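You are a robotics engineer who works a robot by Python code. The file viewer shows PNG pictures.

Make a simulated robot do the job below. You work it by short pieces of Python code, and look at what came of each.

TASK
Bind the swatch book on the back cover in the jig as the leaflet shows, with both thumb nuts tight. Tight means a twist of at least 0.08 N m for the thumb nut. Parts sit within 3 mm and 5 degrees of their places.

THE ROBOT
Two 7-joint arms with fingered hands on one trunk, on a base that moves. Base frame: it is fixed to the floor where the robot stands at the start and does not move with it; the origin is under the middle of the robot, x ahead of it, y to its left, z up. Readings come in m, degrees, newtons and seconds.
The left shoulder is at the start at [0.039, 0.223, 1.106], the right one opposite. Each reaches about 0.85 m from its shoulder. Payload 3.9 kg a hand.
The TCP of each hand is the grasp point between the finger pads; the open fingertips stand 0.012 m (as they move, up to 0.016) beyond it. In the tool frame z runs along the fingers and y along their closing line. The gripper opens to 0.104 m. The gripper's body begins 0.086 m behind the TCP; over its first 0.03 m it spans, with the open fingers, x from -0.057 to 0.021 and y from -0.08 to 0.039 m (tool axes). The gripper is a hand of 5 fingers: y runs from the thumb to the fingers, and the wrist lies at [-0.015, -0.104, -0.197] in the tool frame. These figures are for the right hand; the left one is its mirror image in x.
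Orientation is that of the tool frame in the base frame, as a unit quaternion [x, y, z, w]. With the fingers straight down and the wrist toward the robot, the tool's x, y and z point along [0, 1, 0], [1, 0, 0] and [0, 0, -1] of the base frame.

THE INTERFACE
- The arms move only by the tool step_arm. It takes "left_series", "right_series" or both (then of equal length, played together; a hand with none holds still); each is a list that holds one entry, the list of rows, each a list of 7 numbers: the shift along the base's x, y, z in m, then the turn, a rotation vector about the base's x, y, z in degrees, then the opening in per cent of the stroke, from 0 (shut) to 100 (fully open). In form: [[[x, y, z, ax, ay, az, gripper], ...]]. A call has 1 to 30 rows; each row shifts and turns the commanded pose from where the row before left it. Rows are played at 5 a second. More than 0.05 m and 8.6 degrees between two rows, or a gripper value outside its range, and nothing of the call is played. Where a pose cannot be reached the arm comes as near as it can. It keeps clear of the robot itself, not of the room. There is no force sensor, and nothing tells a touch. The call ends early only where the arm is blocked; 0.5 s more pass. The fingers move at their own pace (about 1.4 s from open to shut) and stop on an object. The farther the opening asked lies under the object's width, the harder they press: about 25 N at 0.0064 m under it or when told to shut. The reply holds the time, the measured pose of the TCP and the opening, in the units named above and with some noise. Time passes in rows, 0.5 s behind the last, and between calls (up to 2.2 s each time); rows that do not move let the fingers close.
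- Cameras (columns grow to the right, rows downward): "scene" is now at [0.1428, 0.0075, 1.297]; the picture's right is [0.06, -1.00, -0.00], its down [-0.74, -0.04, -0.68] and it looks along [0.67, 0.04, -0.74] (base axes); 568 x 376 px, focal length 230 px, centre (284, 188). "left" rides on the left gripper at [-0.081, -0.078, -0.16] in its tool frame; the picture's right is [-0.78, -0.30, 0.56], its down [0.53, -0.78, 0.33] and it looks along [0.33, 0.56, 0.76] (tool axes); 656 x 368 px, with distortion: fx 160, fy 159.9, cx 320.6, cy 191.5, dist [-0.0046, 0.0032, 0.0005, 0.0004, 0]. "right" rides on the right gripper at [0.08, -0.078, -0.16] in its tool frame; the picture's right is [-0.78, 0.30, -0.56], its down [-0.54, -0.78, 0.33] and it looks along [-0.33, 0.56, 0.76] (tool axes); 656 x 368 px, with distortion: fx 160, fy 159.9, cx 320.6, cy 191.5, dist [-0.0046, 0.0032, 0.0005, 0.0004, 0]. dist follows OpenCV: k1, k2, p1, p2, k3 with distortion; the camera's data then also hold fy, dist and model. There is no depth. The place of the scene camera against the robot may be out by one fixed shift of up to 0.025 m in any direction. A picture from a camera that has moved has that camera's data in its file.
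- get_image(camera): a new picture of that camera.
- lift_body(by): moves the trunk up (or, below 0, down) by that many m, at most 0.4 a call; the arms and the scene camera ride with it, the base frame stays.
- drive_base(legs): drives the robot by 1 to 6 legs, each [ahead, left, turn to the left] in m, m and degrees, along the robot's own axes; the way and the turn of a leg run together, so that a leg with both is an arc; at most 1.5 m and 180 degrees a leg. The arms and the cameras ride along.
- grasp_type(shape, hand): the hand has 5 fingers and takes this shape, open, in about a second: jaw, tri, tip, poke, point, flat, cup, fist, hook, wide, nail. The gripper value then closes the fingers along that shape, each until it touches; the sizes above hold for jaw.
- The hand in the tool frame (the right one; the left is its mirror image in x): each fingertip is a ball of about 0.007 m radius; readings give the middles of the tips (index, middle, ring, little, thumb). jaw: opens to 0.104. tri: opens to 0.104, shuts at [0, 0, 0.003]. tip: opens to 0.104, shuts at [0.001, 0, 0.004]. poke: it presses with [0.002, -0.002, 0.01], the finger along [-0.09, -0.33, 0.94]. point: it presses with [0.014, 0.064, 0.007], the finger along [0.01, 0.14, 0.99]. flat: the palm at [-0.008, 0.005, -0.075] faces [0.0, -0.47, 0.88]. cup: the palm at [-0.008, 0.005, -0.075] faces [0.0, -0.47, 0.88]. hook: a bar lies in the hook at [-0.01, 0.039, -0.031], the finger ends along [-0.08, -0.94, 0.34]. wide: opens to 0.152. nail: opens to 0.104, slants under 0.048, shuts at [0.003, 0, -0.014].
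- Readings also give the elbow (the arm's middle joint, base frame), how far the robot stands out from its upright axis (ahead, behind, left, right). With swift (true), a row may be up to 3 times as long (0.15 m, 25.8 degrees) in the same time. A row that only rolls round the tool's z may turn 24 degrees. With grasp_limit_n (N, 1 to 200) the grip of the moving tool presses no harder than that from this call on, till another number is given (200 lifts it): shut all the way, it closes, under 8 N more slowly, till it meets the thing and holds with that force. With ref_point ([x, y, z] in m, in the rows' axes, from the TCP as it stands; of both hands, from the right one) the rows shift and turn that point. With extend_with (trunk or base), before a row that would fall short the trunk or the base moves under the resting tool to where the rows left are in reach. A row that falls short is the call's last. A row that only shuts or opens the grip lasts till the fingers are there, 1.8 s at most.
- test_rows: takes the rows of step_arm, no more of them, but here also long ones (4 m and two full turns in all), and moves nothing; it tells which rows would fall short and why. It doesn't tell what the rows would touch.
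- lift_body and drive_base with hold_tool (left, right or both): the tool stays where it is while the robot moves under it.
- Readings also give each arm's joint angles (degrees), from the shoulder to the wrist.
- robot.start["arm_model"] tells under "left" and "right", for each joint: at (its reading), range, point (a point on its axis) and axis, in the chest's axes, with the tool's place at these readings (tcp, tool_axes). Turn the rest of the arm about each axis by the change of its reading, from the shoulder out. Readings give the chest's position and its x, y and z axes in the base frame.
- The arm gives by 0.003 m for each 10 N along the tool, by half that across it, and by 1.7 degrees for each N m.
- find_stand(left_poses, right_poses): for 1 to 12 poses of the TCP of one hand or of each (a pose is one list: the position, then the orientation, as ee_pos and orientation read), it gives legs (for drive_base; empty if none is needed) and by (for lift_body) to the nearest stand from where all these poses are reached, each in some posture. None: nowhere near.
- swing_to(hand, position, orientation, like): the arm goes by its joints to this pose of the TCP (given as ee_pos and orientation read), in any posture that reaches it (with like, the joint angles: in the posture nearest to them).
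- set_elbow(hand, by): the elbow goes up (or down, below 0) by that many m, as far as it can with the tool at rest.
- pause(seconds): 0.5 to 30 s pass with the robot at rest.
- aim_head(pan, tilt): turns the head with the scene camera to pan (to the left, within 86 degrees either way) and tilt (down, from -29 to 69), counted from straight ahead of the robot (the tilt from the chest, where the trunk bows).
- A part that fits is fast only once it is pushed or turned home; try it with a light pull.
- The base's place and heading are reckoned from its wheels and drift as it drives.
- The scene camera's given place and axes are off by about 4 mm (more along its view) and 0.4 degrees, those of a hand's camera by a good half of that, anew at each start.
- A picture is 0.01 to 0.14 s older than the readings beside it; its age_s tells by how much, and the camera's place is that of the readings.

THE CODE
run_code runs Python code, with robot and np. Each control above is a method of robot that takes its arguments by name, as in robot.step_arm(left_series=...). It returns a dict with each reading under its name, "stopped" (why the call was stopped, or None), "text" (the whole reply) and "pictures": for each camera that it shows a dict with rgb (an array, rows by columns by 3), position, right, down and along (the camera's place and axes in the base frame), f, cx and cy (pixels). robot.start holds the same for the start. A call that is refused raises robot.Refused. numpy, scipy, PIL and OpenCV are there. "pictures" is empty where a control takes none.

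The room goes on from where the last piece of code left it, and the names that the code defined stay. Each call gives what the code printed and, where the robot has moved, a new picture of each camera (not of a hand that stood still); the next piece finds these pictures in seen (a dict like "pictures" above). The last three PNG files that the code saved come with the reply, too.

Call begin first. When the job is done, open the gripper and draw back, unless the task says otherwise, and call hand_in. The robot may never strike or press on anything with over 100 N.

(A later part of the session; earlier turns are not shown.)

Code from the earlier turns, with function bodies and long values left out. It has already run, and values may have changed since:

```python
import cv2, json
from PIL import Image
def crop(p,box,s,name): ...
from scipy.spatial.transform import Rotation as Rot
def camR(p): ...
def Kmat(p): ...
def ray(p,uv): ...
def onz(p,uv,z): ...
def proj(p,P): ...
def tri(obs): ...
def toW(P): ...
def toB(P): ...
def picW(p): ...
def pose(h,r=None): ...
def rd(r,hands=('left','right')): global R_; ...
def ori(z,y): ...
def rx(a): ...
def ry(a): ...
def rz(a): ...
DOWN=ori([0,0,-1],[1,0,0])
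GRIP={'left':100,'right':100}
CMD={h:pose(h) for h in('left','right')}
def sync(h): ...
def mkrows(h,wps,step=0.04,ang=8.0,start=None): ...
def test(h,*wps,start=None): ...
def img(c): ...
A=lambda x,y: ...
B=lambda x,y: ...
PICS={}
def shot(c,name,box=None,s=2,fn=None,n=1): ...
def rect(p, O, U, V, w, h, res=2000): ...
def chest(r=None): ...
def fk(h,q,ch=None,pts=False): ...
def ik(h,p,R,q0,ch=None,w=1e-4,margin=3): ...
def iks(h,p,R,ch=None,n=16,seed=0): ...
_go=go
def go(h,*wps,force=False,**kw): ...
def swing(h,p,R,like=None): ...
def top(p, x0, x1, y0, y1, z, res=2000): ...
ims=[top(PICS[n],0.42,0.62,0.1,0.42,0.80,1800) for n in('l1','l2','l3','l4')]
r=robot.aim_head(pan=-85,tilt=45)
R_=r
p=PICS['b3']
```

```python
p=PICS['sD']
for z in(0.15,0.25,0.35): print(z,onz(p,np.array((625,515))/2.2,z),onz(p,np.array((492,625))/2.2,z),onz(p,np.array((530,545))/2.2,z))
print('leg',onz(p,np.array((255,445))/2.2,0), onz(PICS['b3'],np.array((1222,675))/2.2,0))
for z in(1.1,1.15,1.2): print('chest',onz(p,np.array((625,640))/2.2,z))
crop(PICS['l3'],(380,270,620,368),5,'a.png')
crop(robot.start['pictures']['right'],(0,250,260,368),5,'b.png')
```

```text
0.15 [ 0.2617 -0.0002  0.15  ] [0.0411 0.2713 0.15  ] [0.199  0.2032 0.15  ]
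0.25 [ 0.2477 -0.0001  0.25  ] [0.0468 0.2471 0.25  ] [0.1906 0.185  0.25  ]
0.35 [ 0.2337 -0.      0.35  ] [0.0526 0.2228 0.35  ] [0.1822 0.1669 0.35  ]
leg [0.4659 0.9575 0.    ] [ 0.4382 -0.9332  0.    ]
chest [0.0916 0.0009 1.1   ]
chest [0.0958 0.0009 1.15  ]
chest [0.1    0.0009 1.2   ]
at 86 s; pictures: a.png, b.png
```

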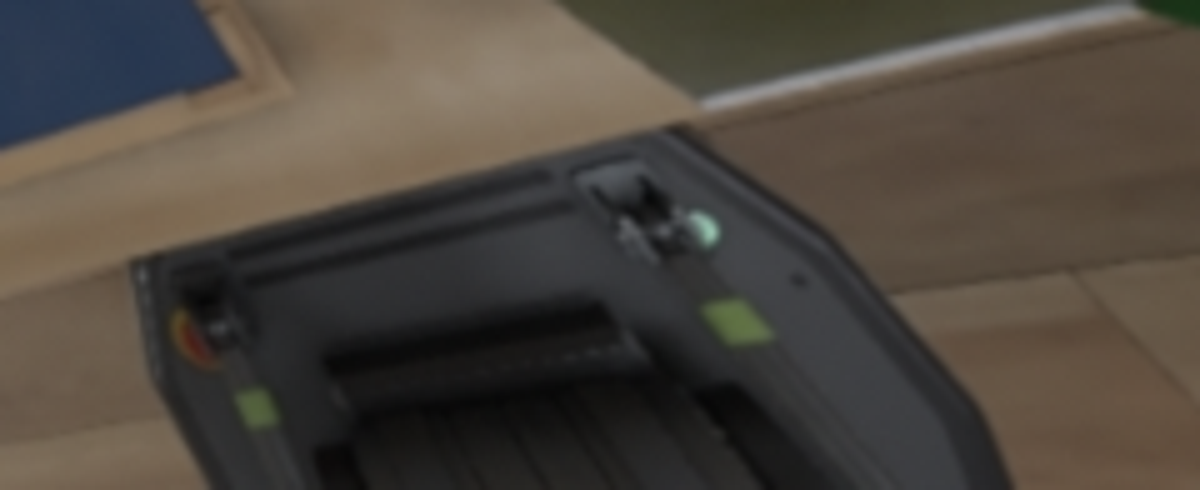

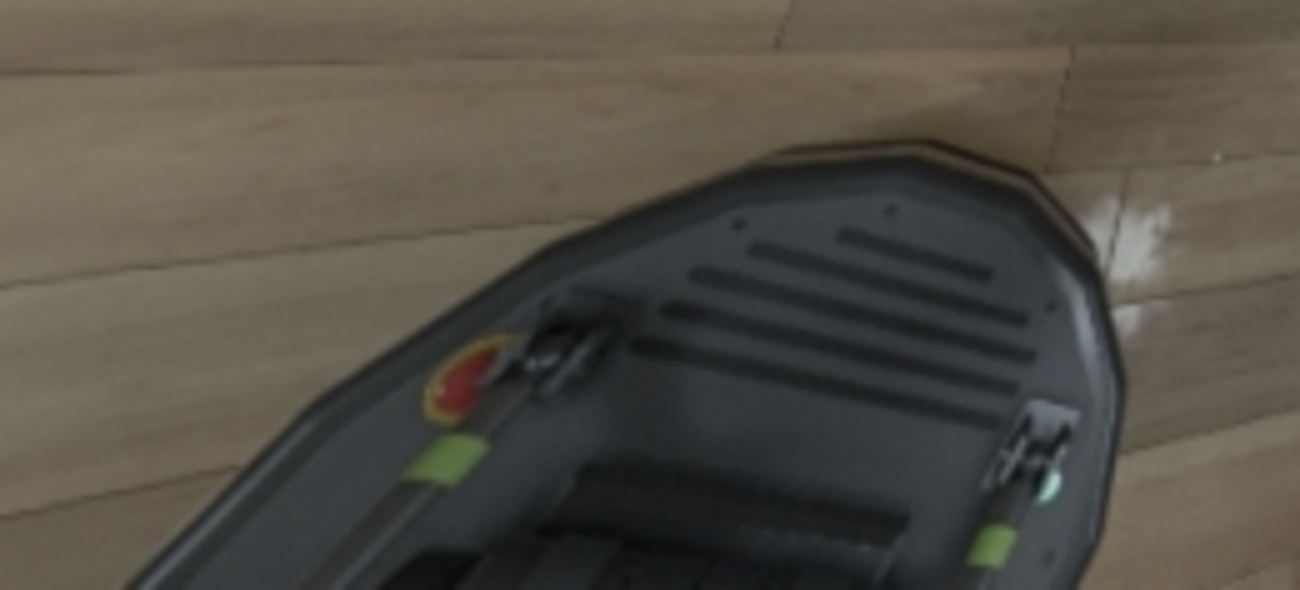

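```python
def base():
    x,y,h=R_['robot x, y, heading']; return toW([x,y,0])[:2],h-23.4
def drive_to(x,y,hd=0):
    b,h=base(); d=rz(-h).apply([x-b[0],y-b[1],0]); legs=[]
    if np.hypot(d[0],d[1])>0.002: legs.append([float(d[0]),float(d[1]),0])
    if abs(hd-h)>0.5: legs.append([0,0,float(hd-h)])
    r=robot.drive_base(legs=legs); rd(r); sync('left');sync('right'); print('base',base(),r['stands out']); return r
r=robot.aim_head(pan=15,tilt=38); R_=r
b,h=base(); r=robot.drive_base(legs=[[0,0,float(-h)]]); R_=r
r=drive_to(0.0,0.70)
```

```text
left [0.4735 1.0589 1.0413] y [0.705 0.    0.709] z [ 0.709  0.005 -0.705] op 0.0323 jaw [52.2, 88.8, -78.4, 128.1, -28.0, -43.2, 111.0]
right [0.4693 0.2747 1.0412] y [ 0.706 -0.003  0.709] z [ 0.709  0.    -0.706] op 0.0312 jaw [-20.0, 53.9, 20.8, 120.1, -153.4, 24.8, -148.4]
base (array([0.0033, 0.7043]), -0.29999999999999716) [0.5, 0.341, 0.617, 0.566]
at 94 s; pictures: scene, right, left
```

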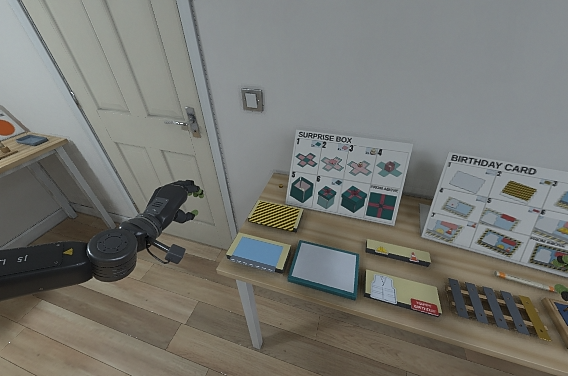

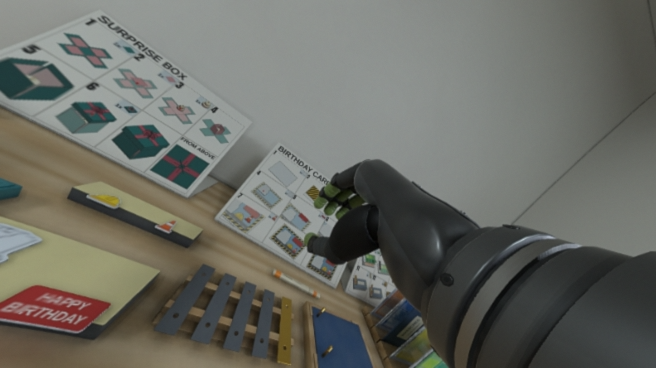

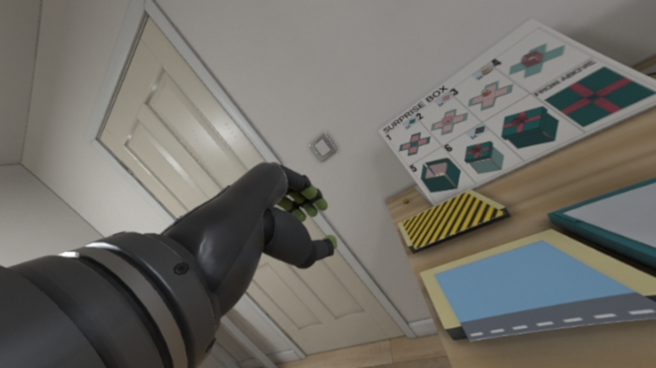

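```python
shot('left','n0',n=2); shot('scene','n0s',n=2)
r=robot.lift_body(by=-0.12,hold_tool='both'); rd(r); print(r['chest position'],toW(r['right_elbow']),toW(r['left_elbow']))
r=drive_to(0.17,0.72)
r=robot.grasp_type(shape='tri',hand='left'); R_=r; print(r['left_fingertips'],r['left_opening'])
GRIP['left']=100
for g in(60,35,25,17,8,0):
    r=_go('left',(None,None,g),quiet=True); print(g,r['left_opening'],r['left_fingertips'])
```

```text
left [0.4758 1.0597 1.0428] y [0.705 0.    0.709] z [ 0.709  0.005 -0.705] op 0.0323 jaw [62.7, 100.0, -59.9, 137.8, 7.3, -39.4, 89.3]
right [0.4721 0.275  1.0405] y [ 0.706 -0.001  0.708] z [ 0.708  0.003 -0.706] op 0.0312 jaw [-22.8, 65.2, 44.2, 129.0, -136.1, 38.0, -146.5]
[-0.1635, 0.5082, 1.1098] [-0.0098  0.1757  0.9876] [0.0181 1.2497 1.1361]
left [0.6416 1.0748 1.0409] y [ 0.706 -0.     0.708] z [ 0.708  0.001 -0.706] op 0.0323 jaw [62.7, 100.0, -60.0, 137.8, 7.2, -39.4, 89.3]
right [0.6363 0.2908 1.0401] y [ 0.708 -0.002  0.706] z [ 0.706  0.001 -0.708] op 0.0312 jaw [-22.8, 65.1, 44.0, 129.0, -136.1, 37.9, -146.4]
base (array([0.1694, 0.7149]), 0.0) [0.503, 0.405, 0.619, 0.598]
[[-0.0084, 0.0574, 0.0022], [0.0094, 0.0575, 0.0045], [0.025, -0.0065, -0.05], [0.0372, -0.0085, -0.0573], [0.0, -0.0594, 0.0014]] 0.103
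60 0.0623 [[-0.008, 0.038, 0.0044], [0.0085, 0.0384, 0.0038], [0.0249, -0.007, -0.0548], [0.0371, -0.0077, -0.0621], [0.0, -0.039, 0.0026]]
35 0.035 [[-0.0082, 0.0253, 0.0047], [0.0086, 0.025, 0.0045], [0.0249, -0.007, -0.0548], [0.0371, -0.0077, -0.0621], [-0.0005, -0.0267, 0.0033]]
25 0.0249 [[-0.0084, 0.0192, 0.0044], [0.009, 0.022, 0.0039], [0.0251, -0.0072, -0.0559], [0.0371, -0.0077, -0.0621], [-0.0005, -0.0206, 0.0033]]
17 0.0188 [[-0.008, 0.0155, 0.0042], [0.0088, 0.0149, 0.0042], [0.0253, -0.0073, -0.0552], [0.0356, -0.0086, -0.062], [-0.0002, -0.0154, 0.0027]]
8 0.0096 [[-0.008, 0.0076, 0.0029], [0.0087, 0.0067, 0.0023], [0.0254, -0.0075, -0.0572], [0.0362, -0.0077, -0.0627], [-0.0009, -0.0056, -0.0007]]
0 0.0 [[-0.0078, 0.004, 0.004], [0.007, 0.0022, 0.0034], [0.0249, -0.0073, -0.0583], [0.0359, -0.0079, -0.0639], [-0.001, -0.0034, 0.002]]
at 106 s; pictures: scene, right, left
```

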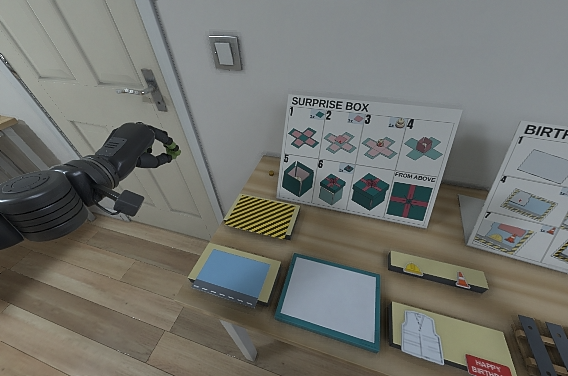

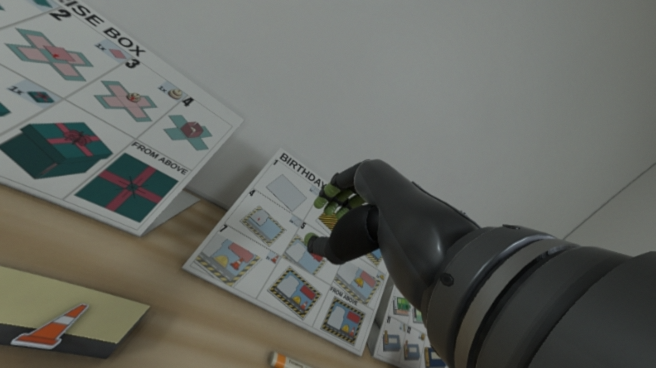

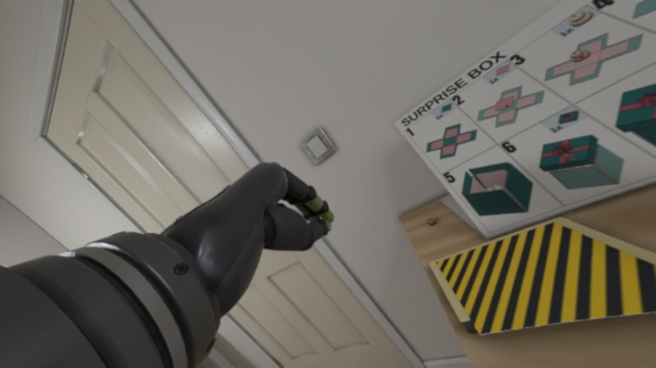

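```python
def grid(p,box,s,step=10):
    im=Image.fromarray(p['rgb']).crop(box); im=np.array(im.resize((int(im.width*s),int(im.height*s)),Image.BICUBIC))
    for u in range((box[0]//step+1)*step,box[2],step):
        x=int((u-box[0]+.5)*s); cv2.line(im,(x,0),(x,8),(255,255,0),1)
        if u%(2*step)==0: cv2.putText(im,str(u),(x-12,20),0,0.4,(255,255,0),1)
    for v in range((box[1]//step+1)*step,box[3],step):
        y=int((v-box[1]+.5)*s); cv2.line(im,(0,y),(8,y),(255,255,0),1)
        if v%(2*step)==0: cv2.putText(im,str(v),(10,y+4),0,0.4,(255,255,0),1)
    return im
def save(im,fn): Image.fromarray(im).save(fn)
def Z(box,s): return lambda x,y:(box[0]+x/s-0.5,box[1]+y/s-0.5)
shot('left','n1',n=3); shot('scene','n1s',n=3)
bl=(380,100,520,260); bs=(235,75,375,235)
save(np.hstack([grid(PICS['n1'],bl,5),grid(PICS['n1s'],bs,5)]),'a.png')
```

```text
at 106 s; pictures: a.png
```

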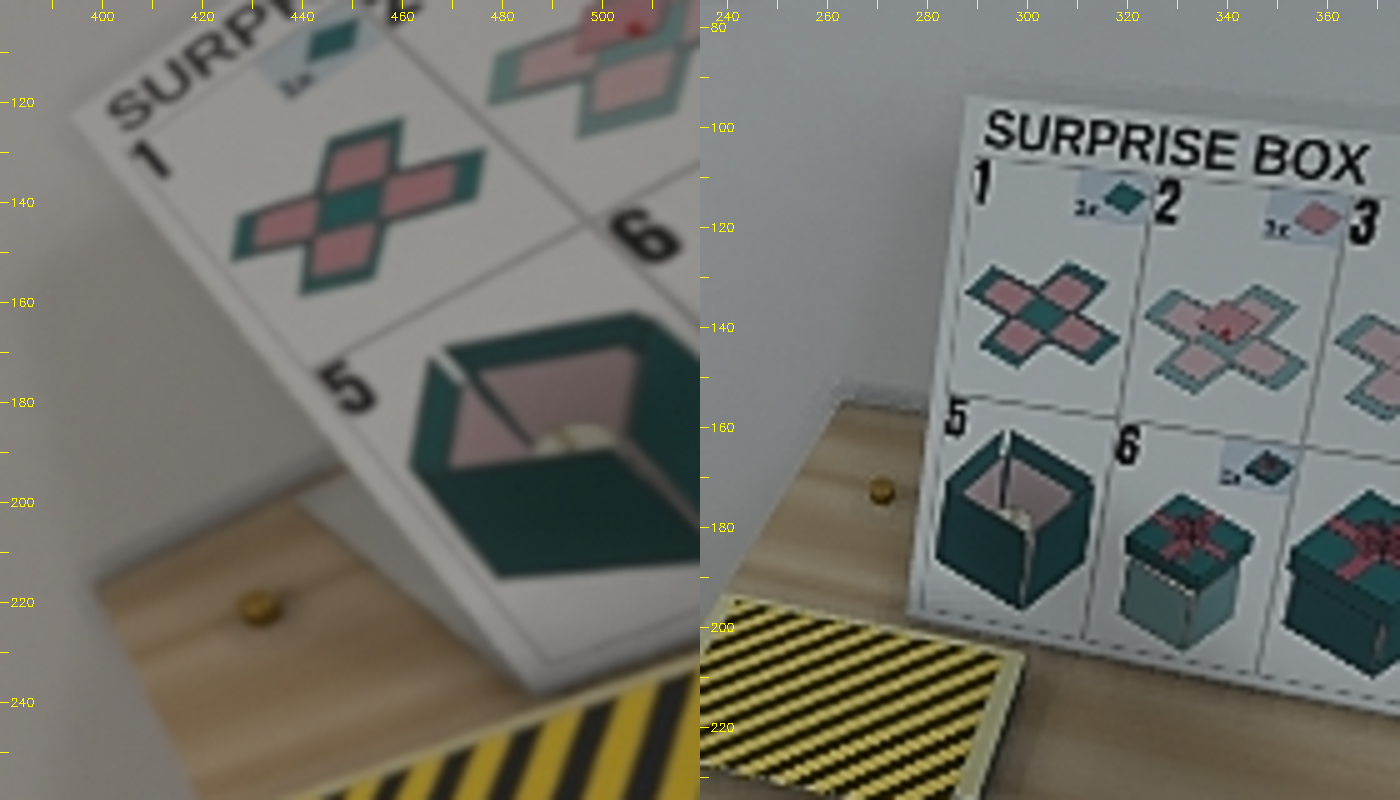

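```python
L=Z(bl,5);S=Z(bs,5)
for n,a,b in [('nut',(258,608),(881,491)),('TL',(72,116),(966,94)),('BL',(533,692),(907,612)),('corner',(97,592),(843,400))]:
    print(n,*tri([(PICS['n1'],L(*a)),(PICS['n1s'],S(b[0]-700,b[1]))]))
print(onz(PICS['n1'],L(258,608),0.805),onz(PICS['n1'],L(533,692),0.8),onz(PICS['n1'],L(97,592),0.8),onz(PICS['n1'],L(295,497),0.8))
for yaw in(0,-20,-40):
    print(yaw); test('left',([0.75,1.05,1.0],rz(yaw)*DOWN),([0.875,0.965,0.9],rz(yaw)*DOWN),([0.875,0.965,0.81],rz(yaw)*DOWN))
```

```text
nut [0.8791 0.9513 0.8094] [array([1.3, 1. ]), array([-0.2, -1. ])]
TL [0.9106 0.8967 1.0668] [array([1. , 0.3]), array([-0.5, -0.8])]
BL [0.7737 0.9023 0.8069] [array([1.1, 0.9]), array([ 0. , -0.7])]
corner [0.9908 1.0165 0.7947] [array([0.4, 0.3]), array([-0.1, -0.4])]
[0.8911 0.9513 0.805 ] [0.7836 0.9    0.8   ] [0.9847 1.0168 0.8   ] [0.9785 0.8918 0.8   ]
0
every row is in reach
left fingertips at the last pose, as now bent (base frame): [[0.538, 1.092, 0.806], [0.53, 1.104, 0.807], [0.516, 1.117, 0.868], [0.51, 1.126, 0.874], [0.53, 1.094, 0.808]]
-20
every row is in reach
left fingertips at the last pose, as now bent (base frame): [[0.536, 1.09, 0.806], [0.532, 1.104, 0.807], [0.523, 1.121, 0.868], [0.522, 1.132, 0.874], [0.529, 1.095, 0.808]]
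-40
every row is in reach
left fingertips at the last pose, as now bent (base frame): [[0.534, 1.089, 0.806], [0.535, 1.104, 0.807], [0.532, 1.122, 0.868], [0.534, 1.133, 0.874], [0.529, 1.096, 0.808]]
at 106 s; pictures: scene
```

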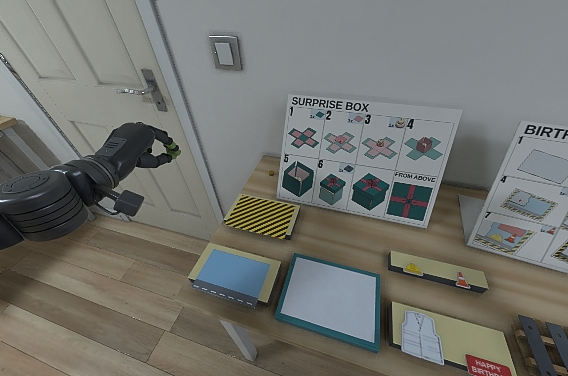

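```python
RN=rz(-35)*DOWN
r=go('left',([0.72,1.07,1.0],RN,35),([0.80,1.07,0.89],RN))
shot('left','n2',n=3)
r=go('left',([0.90,1.03,0.86],RN))
shot('left','n3',n=3)
def around(name,P,w=40,s=7,h=None):
    p=PICS[name]; uv=proj(p,P)[0]; h=h or w; box=(int(uv[0])-w,int(uv[1])-h,int(uv[0])+w,int(uv[1])+h)
    im=grid(p,box,s); return im,box
N2=[0.885,0.951,0.806]
ims=[around(n,N2) for n in('n2','n3')]; print([b for _,b in ims]); save(np.hstack([i for i,_ in ims]),'a.png')
```

```text
left [0.7995 1.069  0.8895] y [ 0.819 -0.574 -0.002] z [-0.001  0.002 -1.   ] op 0.0349 tri [70.7, 47.5, -46.3, 66.1, 80.0, -71.1, -26.4]
   err mm [-0.5 -1.  -0.5] deg [ 0.1  0.  -0. ]
NOT MOVED: left hand would fall short: row 3 (row 3: the arm is stretched; short by 0.005 m and 0.0 degrees; the last pose is in reach with the trunk moved by -0.15 m; with extend_with the robot looks for a place from which the rows are in reach)
Traceback (most recent call last):
  File "code33", line 5, in <module>
    r=go('left',([0.90,1.03,0.86],RN))
  File "code12", line 9, in go
    print('NOT MOVED:',t['text'].split('\n')[0]); raise RuntimeError('reach')
                                                  ^^^^^^^^^^^^^^^^^^^^^^^^^^^
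RuntimeError: reach
at 110 s; pictures: scene, left
```

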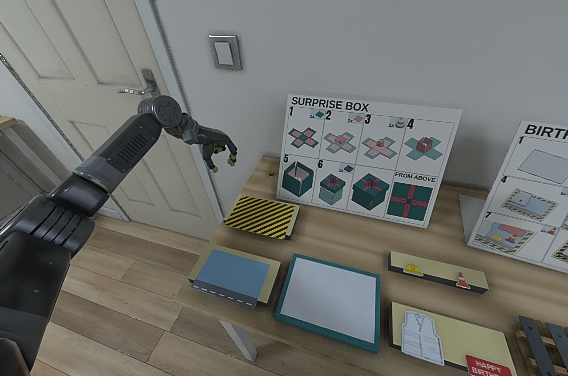

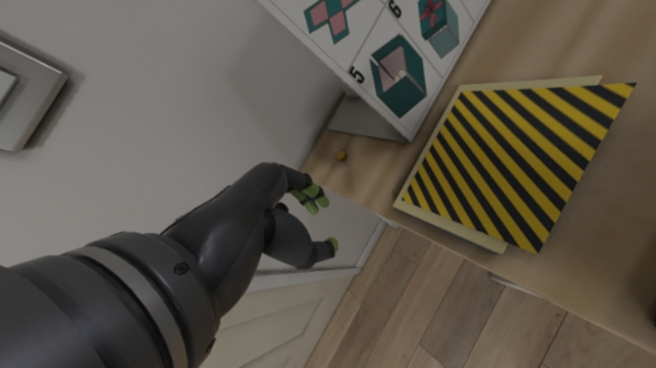

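```python
r=drive_to(0.205,0.725)
r=go('left',([0.81,1.03,0.885],RN))
shot('left','n2',n=3)
r=go('left',([0.895,1.02,0.85],RN))
shot('left','n3',n=3)
def around(name,P,w=40,s=7,h=None):
    p=PICS[name]; uv=proj(p,P)[0]; h=h or w; box=(int(uv[0])-w,int(uv[1])-h,int(uv[0])+w,int(uv[1])+h)
    im=grid(p,box,s); return im,box
N2=[0.885,0.951,0.806]
ims=[around(n,N2) for n in('n2','n3')]; print([b for _,b in ims]); save(np.hstack([i for i,_ in ims]),'a.png')
```

```text
left [0.8366 1.0791 0.8895] y [ 0.821 -0.571 -0.003] z [-0.002  0.001 -1.   ] op 0.0349 tri [70.8, 47.4, -46.3, 65.9, 80.0, -71.2, -26.4]
right [0.6746 0.3004 1.0388] y [ 0.71  -0.002  0.705] z [ 0.705  0.002 -0.71 ] op 0.0312 jaw [-22.8, 65.1, 44.0, 128.9, -136.2, 37.9, -146.4]
base (array([0.2053, 0.7276]), -0.7999999999999972) [0.689, 0.404, 0.531, 0.598]
left [0.8078 1.0286 0.886 ] y [ 0.821 -0.571 -0.   ] z [ 0.001  0.002 -1.   ] op 0.0349 tri [66.7, 49.4, -46.9, 80.0, 76.3, -69.7, -14.5]
   err mm [-2.2 -1.4  1. ] deg [ 0.1 -0.1  0.2]
left [0.8921 1.0194 0.8515] y [ 0.821 -0.571 -0.003] z [-0.002  0.001 -1.   ] op 0.0349 tri [74.1, 32.9, -48.4, 49.1, 74.6, -66.2, -30.1]
   err mm [-2.9 -0.6  1.5] deg [0.1 0.1 0.2]
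[(296, 134, 376, 214), (326, 145, 406, 225)]
at 113 s; pictures: scene, right, left, a.png
```

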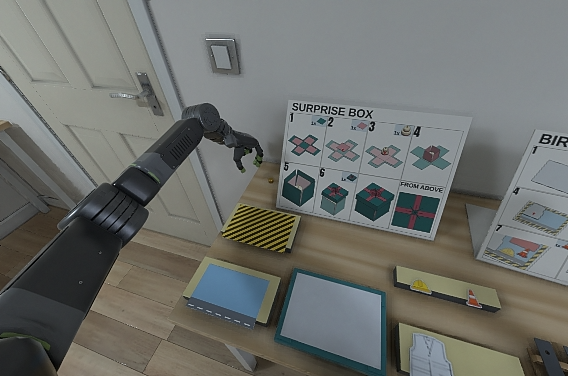

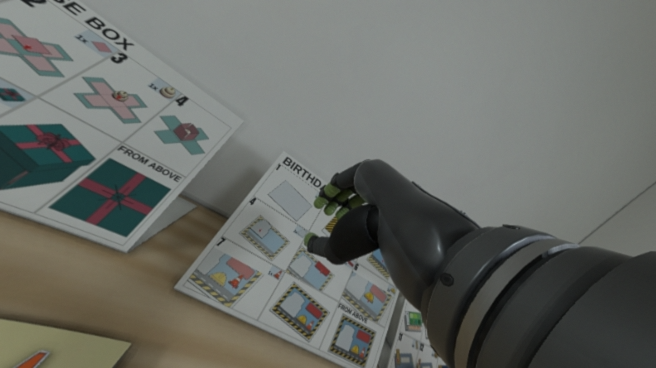

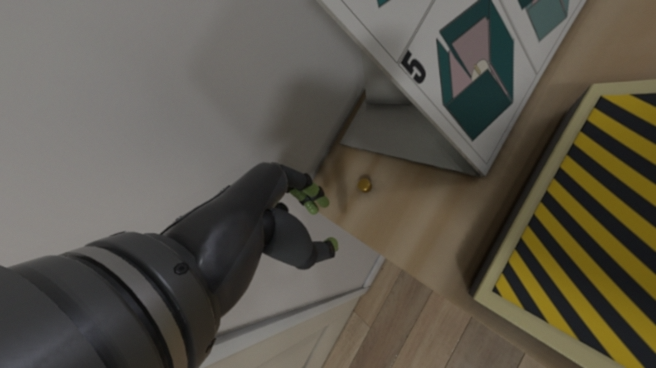

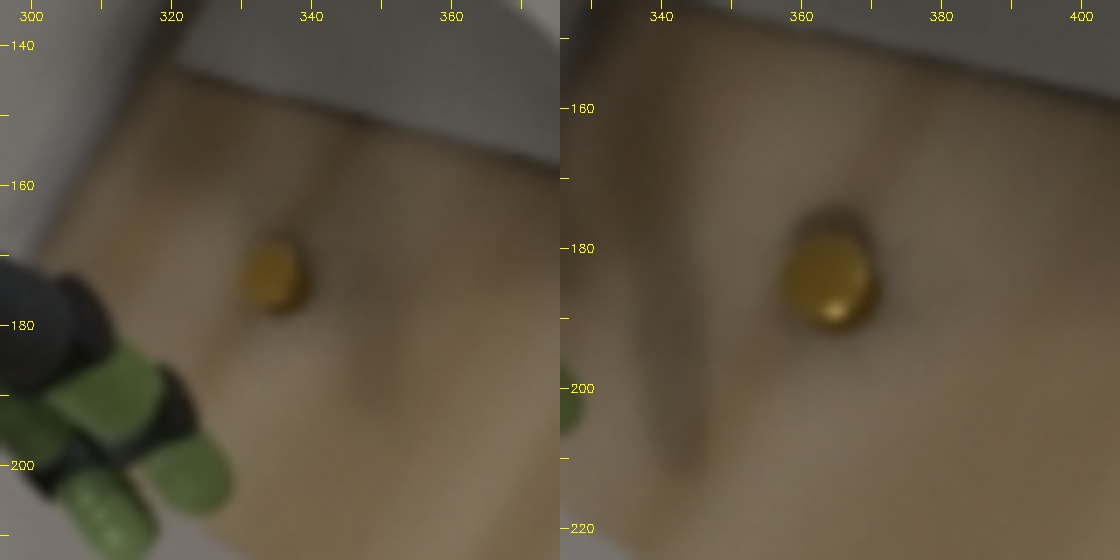

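```python
print(tri([(PICS['n2'],(335.0,172.7)),(PICS['n3'],(364.2,184.6))]))
print(tri([(PICS['n2'],(335.0,172.7)),(PICS['n3'],(364.2,184.6)),(PICS['n1'],L(258,608))]))
def cylpts(c,r,z0,z1,n=48):
    a=np.linspace(0,2*np.pi,n,endpoint=False); ring=np.stack([c[0]+r*np.cos(a),c[1]+r*np.sin(a)],1)
    return np.c_[ring,np.full(n,z0)],np.c_[ring,np.full(n,z1)]
def overlay(name,P,polys,w=25,s=12,h=None,closed=True):
    p=PICS[name]; im,box=around(name,P,w,s,h)
    for q in polys:
        uv=(proj(p,q)-box[:2]+.5)*s
        if len(q)==1: cv2.circle(im,tuple(uv[0].round().astype(int)),2,(255,0,0),-1)
        else: cv2.polylines(im,[(uv*16).round().astype(np.int32)],closed,(255,0,0),1,cv2.LINE_AA,4)
    return im
P1,e=tri([(PICS['r1'],(479/3-.5,797/3-.5)),(PICS['r2'],(80+521/10-.5,151+333/10-.5)),(PICS['r5'],(614/4-.5,60+656/4-.5))]); print(P1,e)
ims=[overlay(n,P1,cylpts(P1,0.009,P1[2]-.005,P1[2]+.005),w=28,s=8) for n in('r1','r2','r5')]
save(np.hstack(ims),'a.png')
```

```text
(array([0.8867, 0.9512, 0.8116]), [array([-0.2,  0.5]), array([ 0.3, -0.7])])
(array([0.8896, 0.9505, 0.8068]), [array([0.1, 0.9]), array([-0.1, -0.4]), array([ 0.2, -0.4])])
[ 0.4986 -0.2737  0.8061] [array([-0.5,  0. ]), array([1.5, 0.7]), array([-0.3, -0.1])]
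at 113 s; pictures: a.png
```

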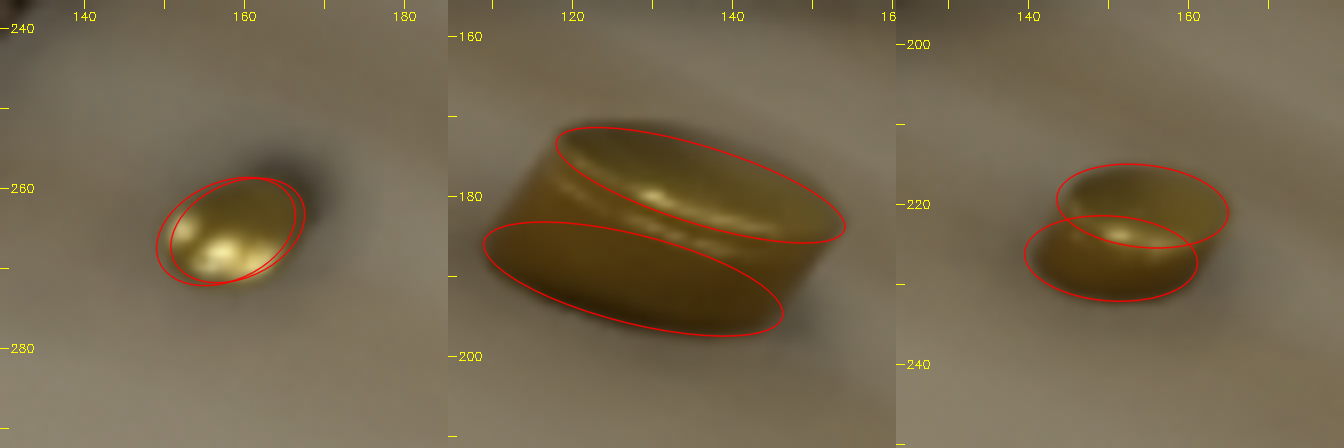

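```python
def meas(h,n=1):
    global R_
    ps=[];Rs=[]
    for i in range(n):
        r=robot.get_image(camera=h) ; 
        if h+'_ee_pos' not in r: r=robot.pause(seconds=0.5)
        R_=r if h+'_ee_pos' in r else R_
        p,R=pose(h,r); ps.append(p);Rs.append(R.as_quat())
    return np.mean(ps,0),Rot.from_quat(Rs).mean()
def fix(h,p,R,n=2,tol=0.0004,**kw):
    # re-sync the command book-keeping with the measurement, then go to p,R (free air only)
    for i in range(n):
        CMD[h]=meas(h,2)
        if np.linalg.norm(CMD[h][0]-p)<tol and (CMD[h][1]*R.inv()).magnitude()<0.003: break
        _go(h,(p,R),quiet=True,**kw)
    a,B=meas(h,2); CMD[h]=(np.array(p,float),R); print('fix',a,'err',((a-p)*1000).round(1),(B*R.inv()).as_rotvec(degrees=True).round(2))
print(onz(PICS['n2'],(335.0,172.7),0.8055),onz(PICS['n3'],(364.2,184.6),0.8055))
r=robot.get_image(camera='left'); print(r.keys())
r=go('left',([0.889,0.950,0.84],RN,33))
fix('left',np.array([0.889,0.950,0.828]),RN)
shot('left','n4',n=3)
def tips(h,r=None):
    r=r or R_; p,R=pose(h,r); return p+R.apply(np.array(r[h+'_fingertips']))
N2=np.array([0.889,0.950,0.805])
save(overlay('n4',N2,list(cylpts(N2,0.009,0.80,0.81))+[t[None] for t in tips('left')],w=45,s=10),'a.png')
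```

```text
[0.8918 0.9486 0.8055] [0.8898 0.9508 0.8055]
dict_keys(['stopped', 'text', 'taken', 'pictures'])
left [0.8872 0.9508 0.8423] y [ 0.821 -0.571 -0.003] z [-0.001  0.004 -1.   ] op 0.0334 tri [72.5, 30.4, -52.4, 57.3, 70.4, -63.6, -18.5]
   err mm [-1.8  0.8  2.3] deg [0.2 0.1 0.2]
fix [0.8896 0.9495 0.8279] err [ 0.6 -0.5 -0.1] [-0.25  0.05 -0.01]
at 119 s; pictures: scene, left, a.png
```

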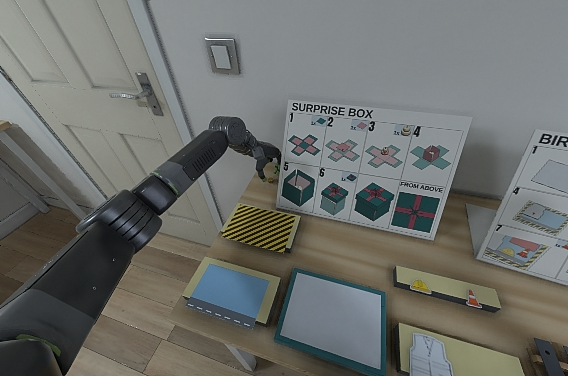

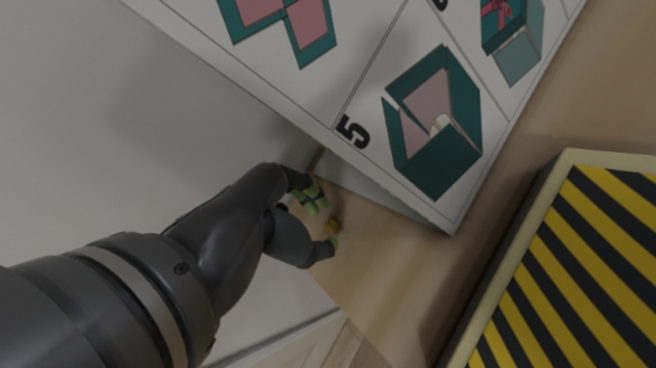

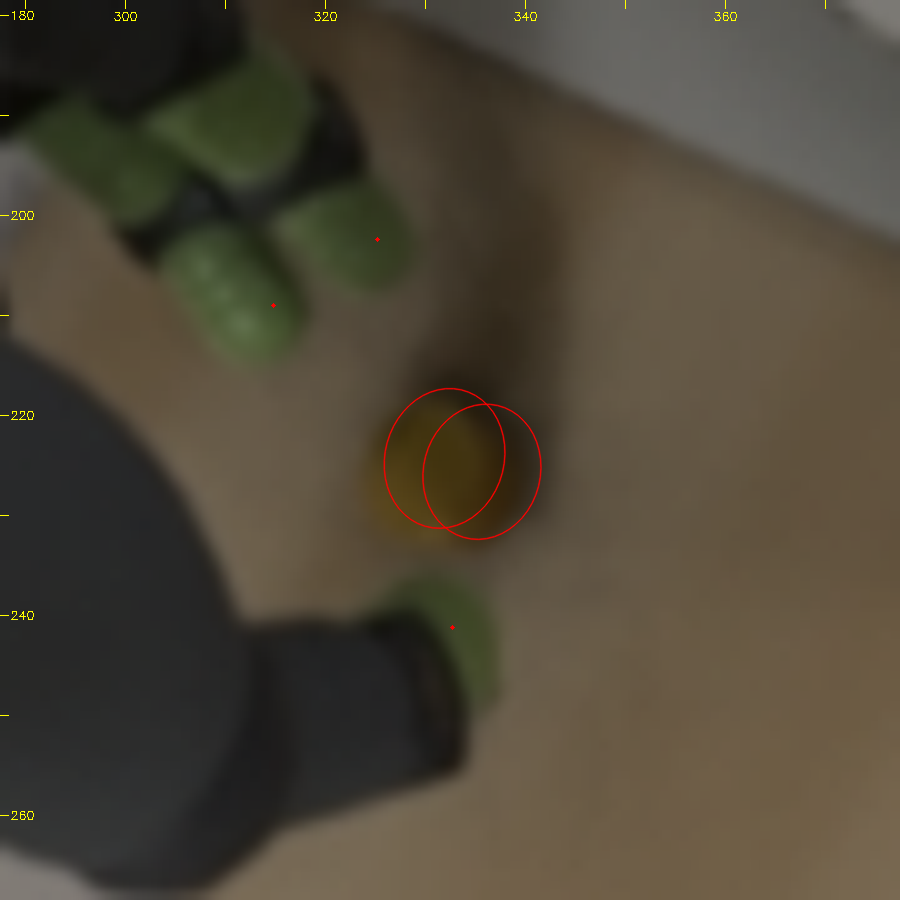

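```python
def probe(h,p,R,d,n,**kw):
    out=[]
    for i in range(n):
        q=np.array(p)+np.array(d)*i
        r=_go(h,(q,R),quiet=True,**kw); a,B=pose(h,r)
        print(q,'err',((a-q)*1000).round(1),(B*R.inv()).as_rotvec(degrees=True).round(1),'tips z',tips(h)[[0,1,4],2],r[h+'_opening'])
probe('left',[0.889,0.950,0.816],RN,[0,0,-0.001],7)
```

```text
[0.889 0.95  0.816] err [ 0.8 -0.6  1.1] [-0.2 -0.2  0.2] tips z [0.8132 0.8137 0.814 ] 0.0334
[0.889 0.95  0.815] err [ 1.2 -0.5 -0.5] [-0.  -0.3  0.2] tips z [0.8106 0.8111 0.8114] 0.0334
[0.889 0.95  0.814] err [ 0.4 -0.3  0.3] [-0.  -0.3  0.2] tips z [0.8104 0.8109 0.8112] 0.0334
[0.889 0.95  0.813] err [ 0.5 -0.3 -0.1] [-0.  -0.3  0.2] tips z [0.809  0.8095 0.8098] 0.0334
[0.889 0.95  0.812] err [ 1.1 -0.6  0.7] [-0.1 -0.4  0.2] tips z [0.8088 0.8094 0.8095] 0.0334
[0.889 0.95  0.811] err [ 1.4 -0.4  1.5] [-0.  -0.3  0.2] tips z [0.8081 0.8091 0.8094] 0.0351
[0.889 0.95  0.81 ] err [ 0.9 -0.7  2.4] [-0.  -0.3  0.2] tips z [0.808  0.809  0.8093] 0.0352
at 123 s; pictures: scene, left
```

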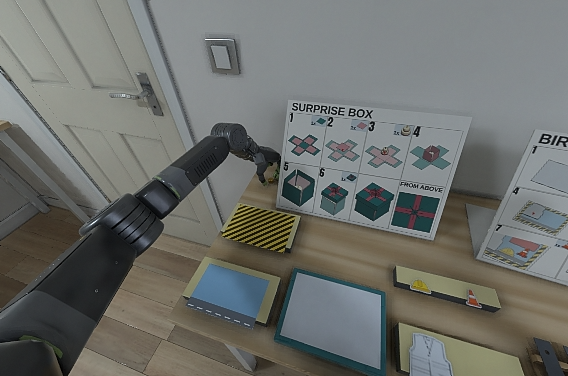

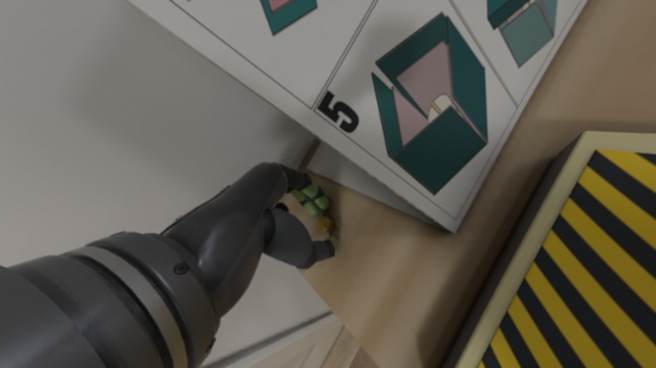

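```python
r=_go('left',([0.889,0.950,0.8125],RN),quiet=True)
r=_go('left',(None,None,0),grasp_limit_n=8); print(r['left_fingertips'])
r=robot.pause(seconds=0.6); rd(r,('left',)); print(r['left_fingertips'])
shot('left','n5',n=3)
save(overlay('n5',N2,[t[None] for t in tips('left')],w=35,s=10),'a.png')
```

```text
left [0.889  0.9502 0.8129] y [ 0.821 -0.571  0.004] z [ 0.004 -0.001 -1.   ] op 0.0099 tri [70.1, 29.2, -52.1, 55.0, 70.0, -60.4, -20.7]
   err mm [-0.   0.2  0.4] deg [-0.  -0.3  0.2]
[[-0.0089, 0.0105, 0.004], [0.0087, 0.0118, 0.0033], [0.0234, -0.0079, -0.0602], [0.036, -0.0082, -0.066], [0.0001, -0.0153, 0.0032]]
left [0.8891 0.9502 0.813 ] y [ 0.821 -0.571  0.004] z [ 0.004 -0.001 -1.   ] op 0.0099 tri [70.1, 29.2, -52.1, 55.0, 70.0, -60.4, -20.7]
[[-0.0089, 0.0105, 0.004], [0.0087, 0.0118, 0.0033], [0.0253, -0.0065, -0.0642], [0.0363, -0.0062, -0.0693], [-0.0001, -0.0146, 0.0031]]
at 126 s; pictures: scene, left, a.png
```

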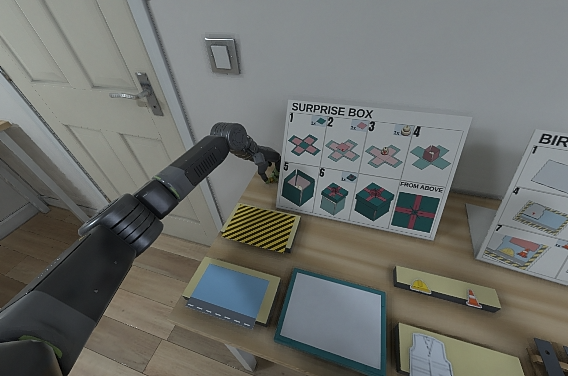

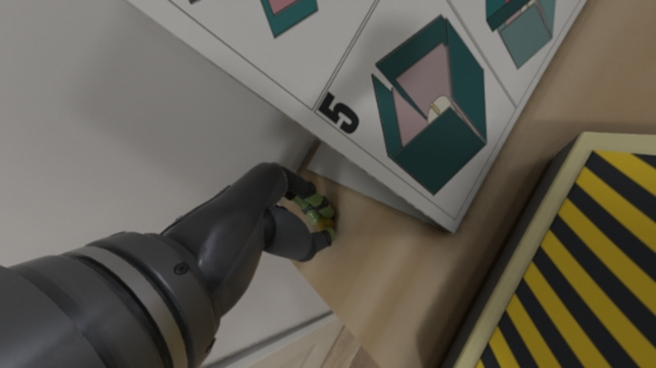

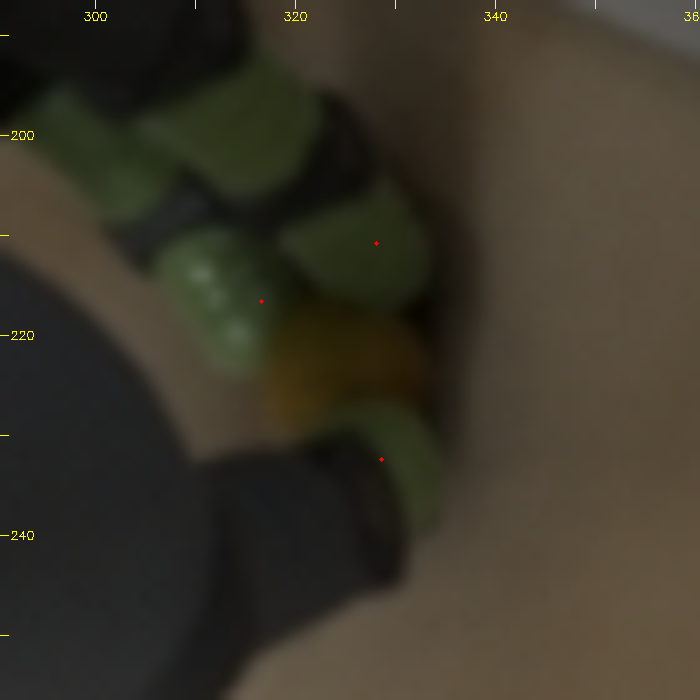

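```python
r=go('left',([0.889,0.950,0.835],RN),step=0.005); print(r['left_fingertips'])
shot('left','n6',n=3)
save(overlay('n6',N2,[t[None] for t in tips('left')],w=35,s=10),'a.png')
```

```text
left [0.8896 0.9494 0.8351] y [ 0.821 -0.571  0.004] z [ 0.004 -0.001 -1.   ] op 0.0098 tri [71.9, 29.6, -51.7, 55.9, 70.0, -62.8, -19.6]
   err mm [ 0.6 -0.6  0.1] deg [-0.  -0.3  0.2]
[[-0.0093, 0.0093, 0.0039], [0.0087, 0.0118, 0.0033], [0.0256, -0.0041, -0.0658], [0.0375, -0.0056, -0.0703], [-0.0001, -0.0146, 0.0031]]
at 127 s; pictures: scene, left, a.png
```

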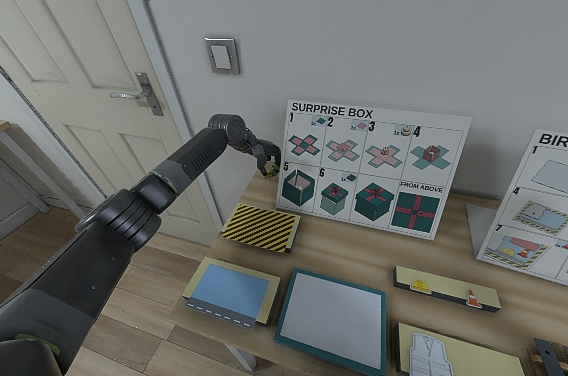

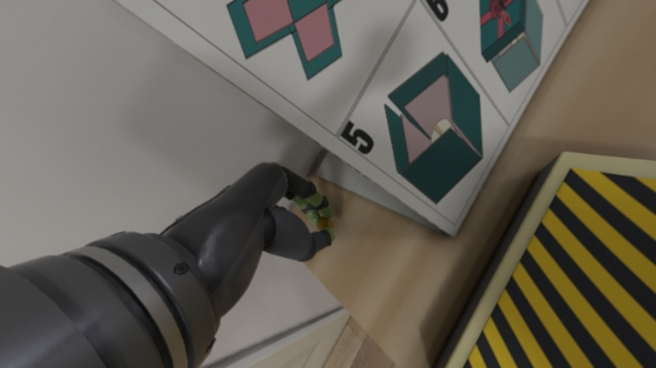

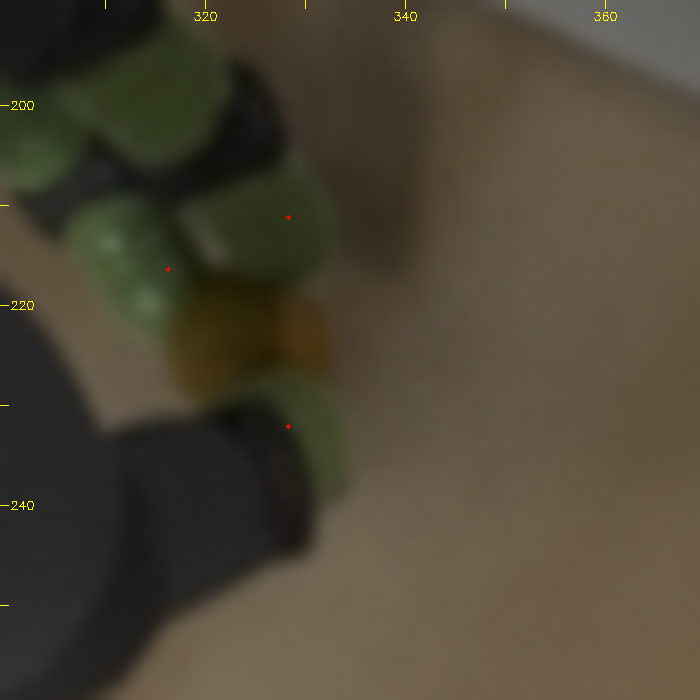

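```python
r=go('left',([0.875,0.975,0.865],RN),([0.72,0.96,0.885],RN),([0.66,0.90,0.89],rz(-20)*DOWN),step=0.02,ang=4); print(r['left_fingertips'])
shot('left','n7',n=3)
save(overlay('n7',pose('left')[0],[t[None] for t in tips('left')],w=35,s=10),'a.png')
print(toW(r['right_elbow']),pose('right')[0])
```

```text
left [0.6602 0.8997 0.8913] y [ 0.94  -0.341  0.003] z [ 0.003 -0.001 -1.   ] op 0.0094 tri [59.2, 52.3, -50.1, 126.0, 52.2, -82.2, 41.5]
   err mm [ 0.2 -0.3  1.3] deg [-0.1 -0.2  0.1]
[[-0.0093, 0.0093, 0.0039], [0.0087, 0.0118, 0.0033], [0.0256, -0.0041, -0.0658], [0.0375, -0.0056, -0.0703], [-0.0001, -0.0146, 0.0031]]
[0.194  0.2008 0.9909] [0.6727 0.2999 1.0395]
at 132 s; pictures: scene, left, a.png
```

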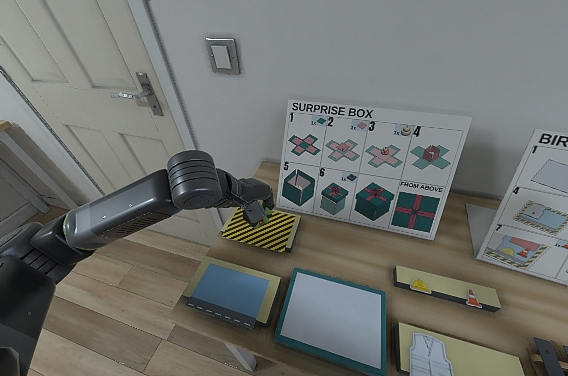

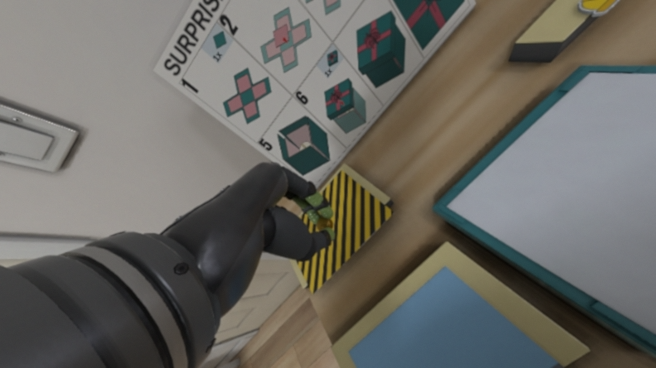

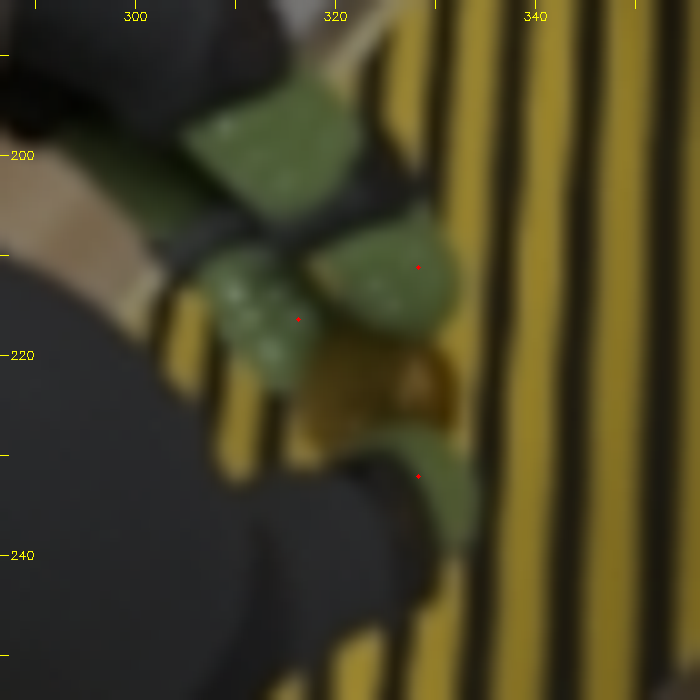

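```python
r=go('left',([0.69,0.92,0.90],rz(-20)*DOWN),step=0.02)
r=robot.aim_head(pan=0,tilt=48); R_=r
r=drive_to(0.0,0.725,-0.8)
r=drive_to(0.0,0.0,0.0)
print(r['left_fingertips'])
```

```text
left [0.6919 0.9201 0.9003] y [ 0.94  -0.342  0.   ] z [ 0.001  0.003 -1.   ] op 0.0093 tri [61.7, 52.8, -49.7, 119.4, 55.8, -79.7, 35.8]
   err mm [1.9 0.1 0.3] deg [ 0.2 -0.1  0. ]
left [0.4835 0.9151 0.9013] y [ 0.94  -0.341  0.004] z [ 0.004 -0.    -1.   ] op 0.0107 tri [61.7, 52.9, -49.6, 119.5, 55.8, -79.7, 35.9]
right [0.4657 0.296  1.0393] y [ 0.708 -0.002  0.706] z [ 0.706  0.001 -0.708] op 0.0312 jaw [-22.8, 65.1, 44.0, 129.0, -136.2, 37.9, -146.4]
base (array([-0.0013,  0.7225]), -0.5999999999999979) [0.538, 0.405, 0.552, 0.599]
left [0.4883 0.1842 0.9006] y [ 0.942 -0.335  0.001] z [ 0.002  0.001 -1.   ] op 0.0108 tri [61.7, 52.9, -49.6, 119.5, 55.8, -79.7, 35.9]
right [ 0.475  -0.4362  1.0398] y [0.707 0.001 0.707] z [ 0.707  0.006 -0.707] op 0.0312 jaw [-22.8, 65.1, 44.0, 128.9, -136.2, 37.9, -146.4]
base (array([ 0.0051, -0.0114]), -0.09999999999999787) [0.539, 0.405, 0.552, 0.599]
[[-0.0078, 0.009, 0.0044], [0.0094, 0.0117, 0.0035], [0.0256, -0.0041, -0.0658], [0.0375, -0.0056, -0.0703], [0.0002, -0.0152, 0.0028]]
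at 141 s; pictures: scene, right, left
```

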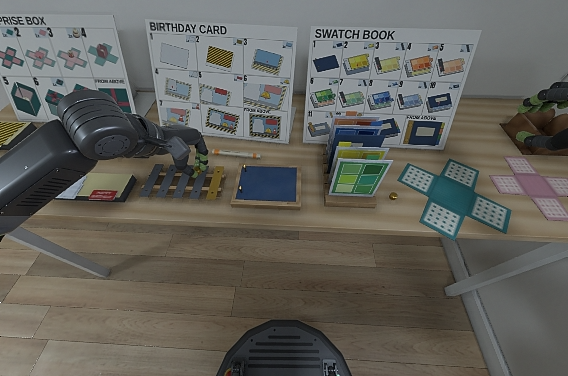

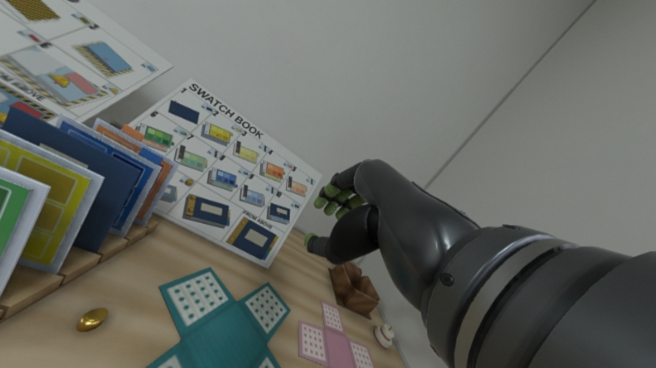

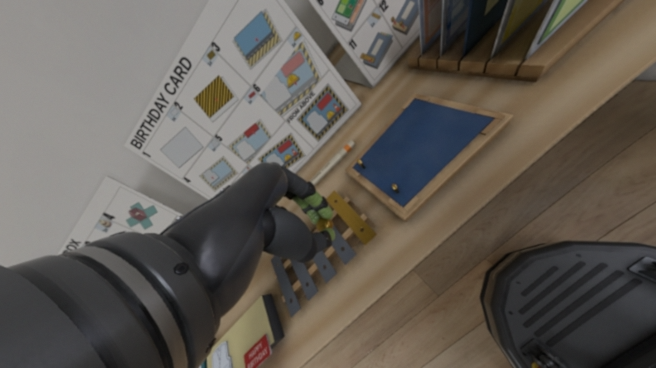

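```python
def topgrid(p,x0,x1,y0,y1,z,res=2000,step=0.02):
    im=top(p,x0,x1,y0,y1,z,res)
    for y in np.arange(np.ceil(y0/step)*step,y1,step):
        u=int((y1-y)*res); cv2.line(im,(u,0),(u,8),(255,255,0),1); cv2.putText(im,'%d'%round(y*1000),(u-12,20),0,0.35,(255,255,0),1)
    for x in np.arange(np.ceil(x0/step)*step,x1,step):
        v=int((x1-x)*res); cv2.line(im,(0,v),(8,v),(255,255,0),1); cv2.putText(im,'%d'%round(x*1000),(10,v+4),0,0.35,(255,255,0),1)
    return im
r=go('left',([0.56,0.42,0.90],DOWN),step=0.02,ang=4)
p=shot('left','t1',n=3)
save(topgrid(p,0.38,0.78,0.0,0.5,0.802,2200),'a.png')
```

```text
left [0.5607 0.4179 0.9022] y [1.    0.003 0.   ] z [ 0.  0. -1.] op 0.0102 tri [58.7, 65.7, -41.4, 91.7, 64.0, -68.8, 18.8]
   err mm [ 0.7 -2.1  2.2] deg [0.  0.  0.2]
at 144 s; pictures: scene, left, a.png
```

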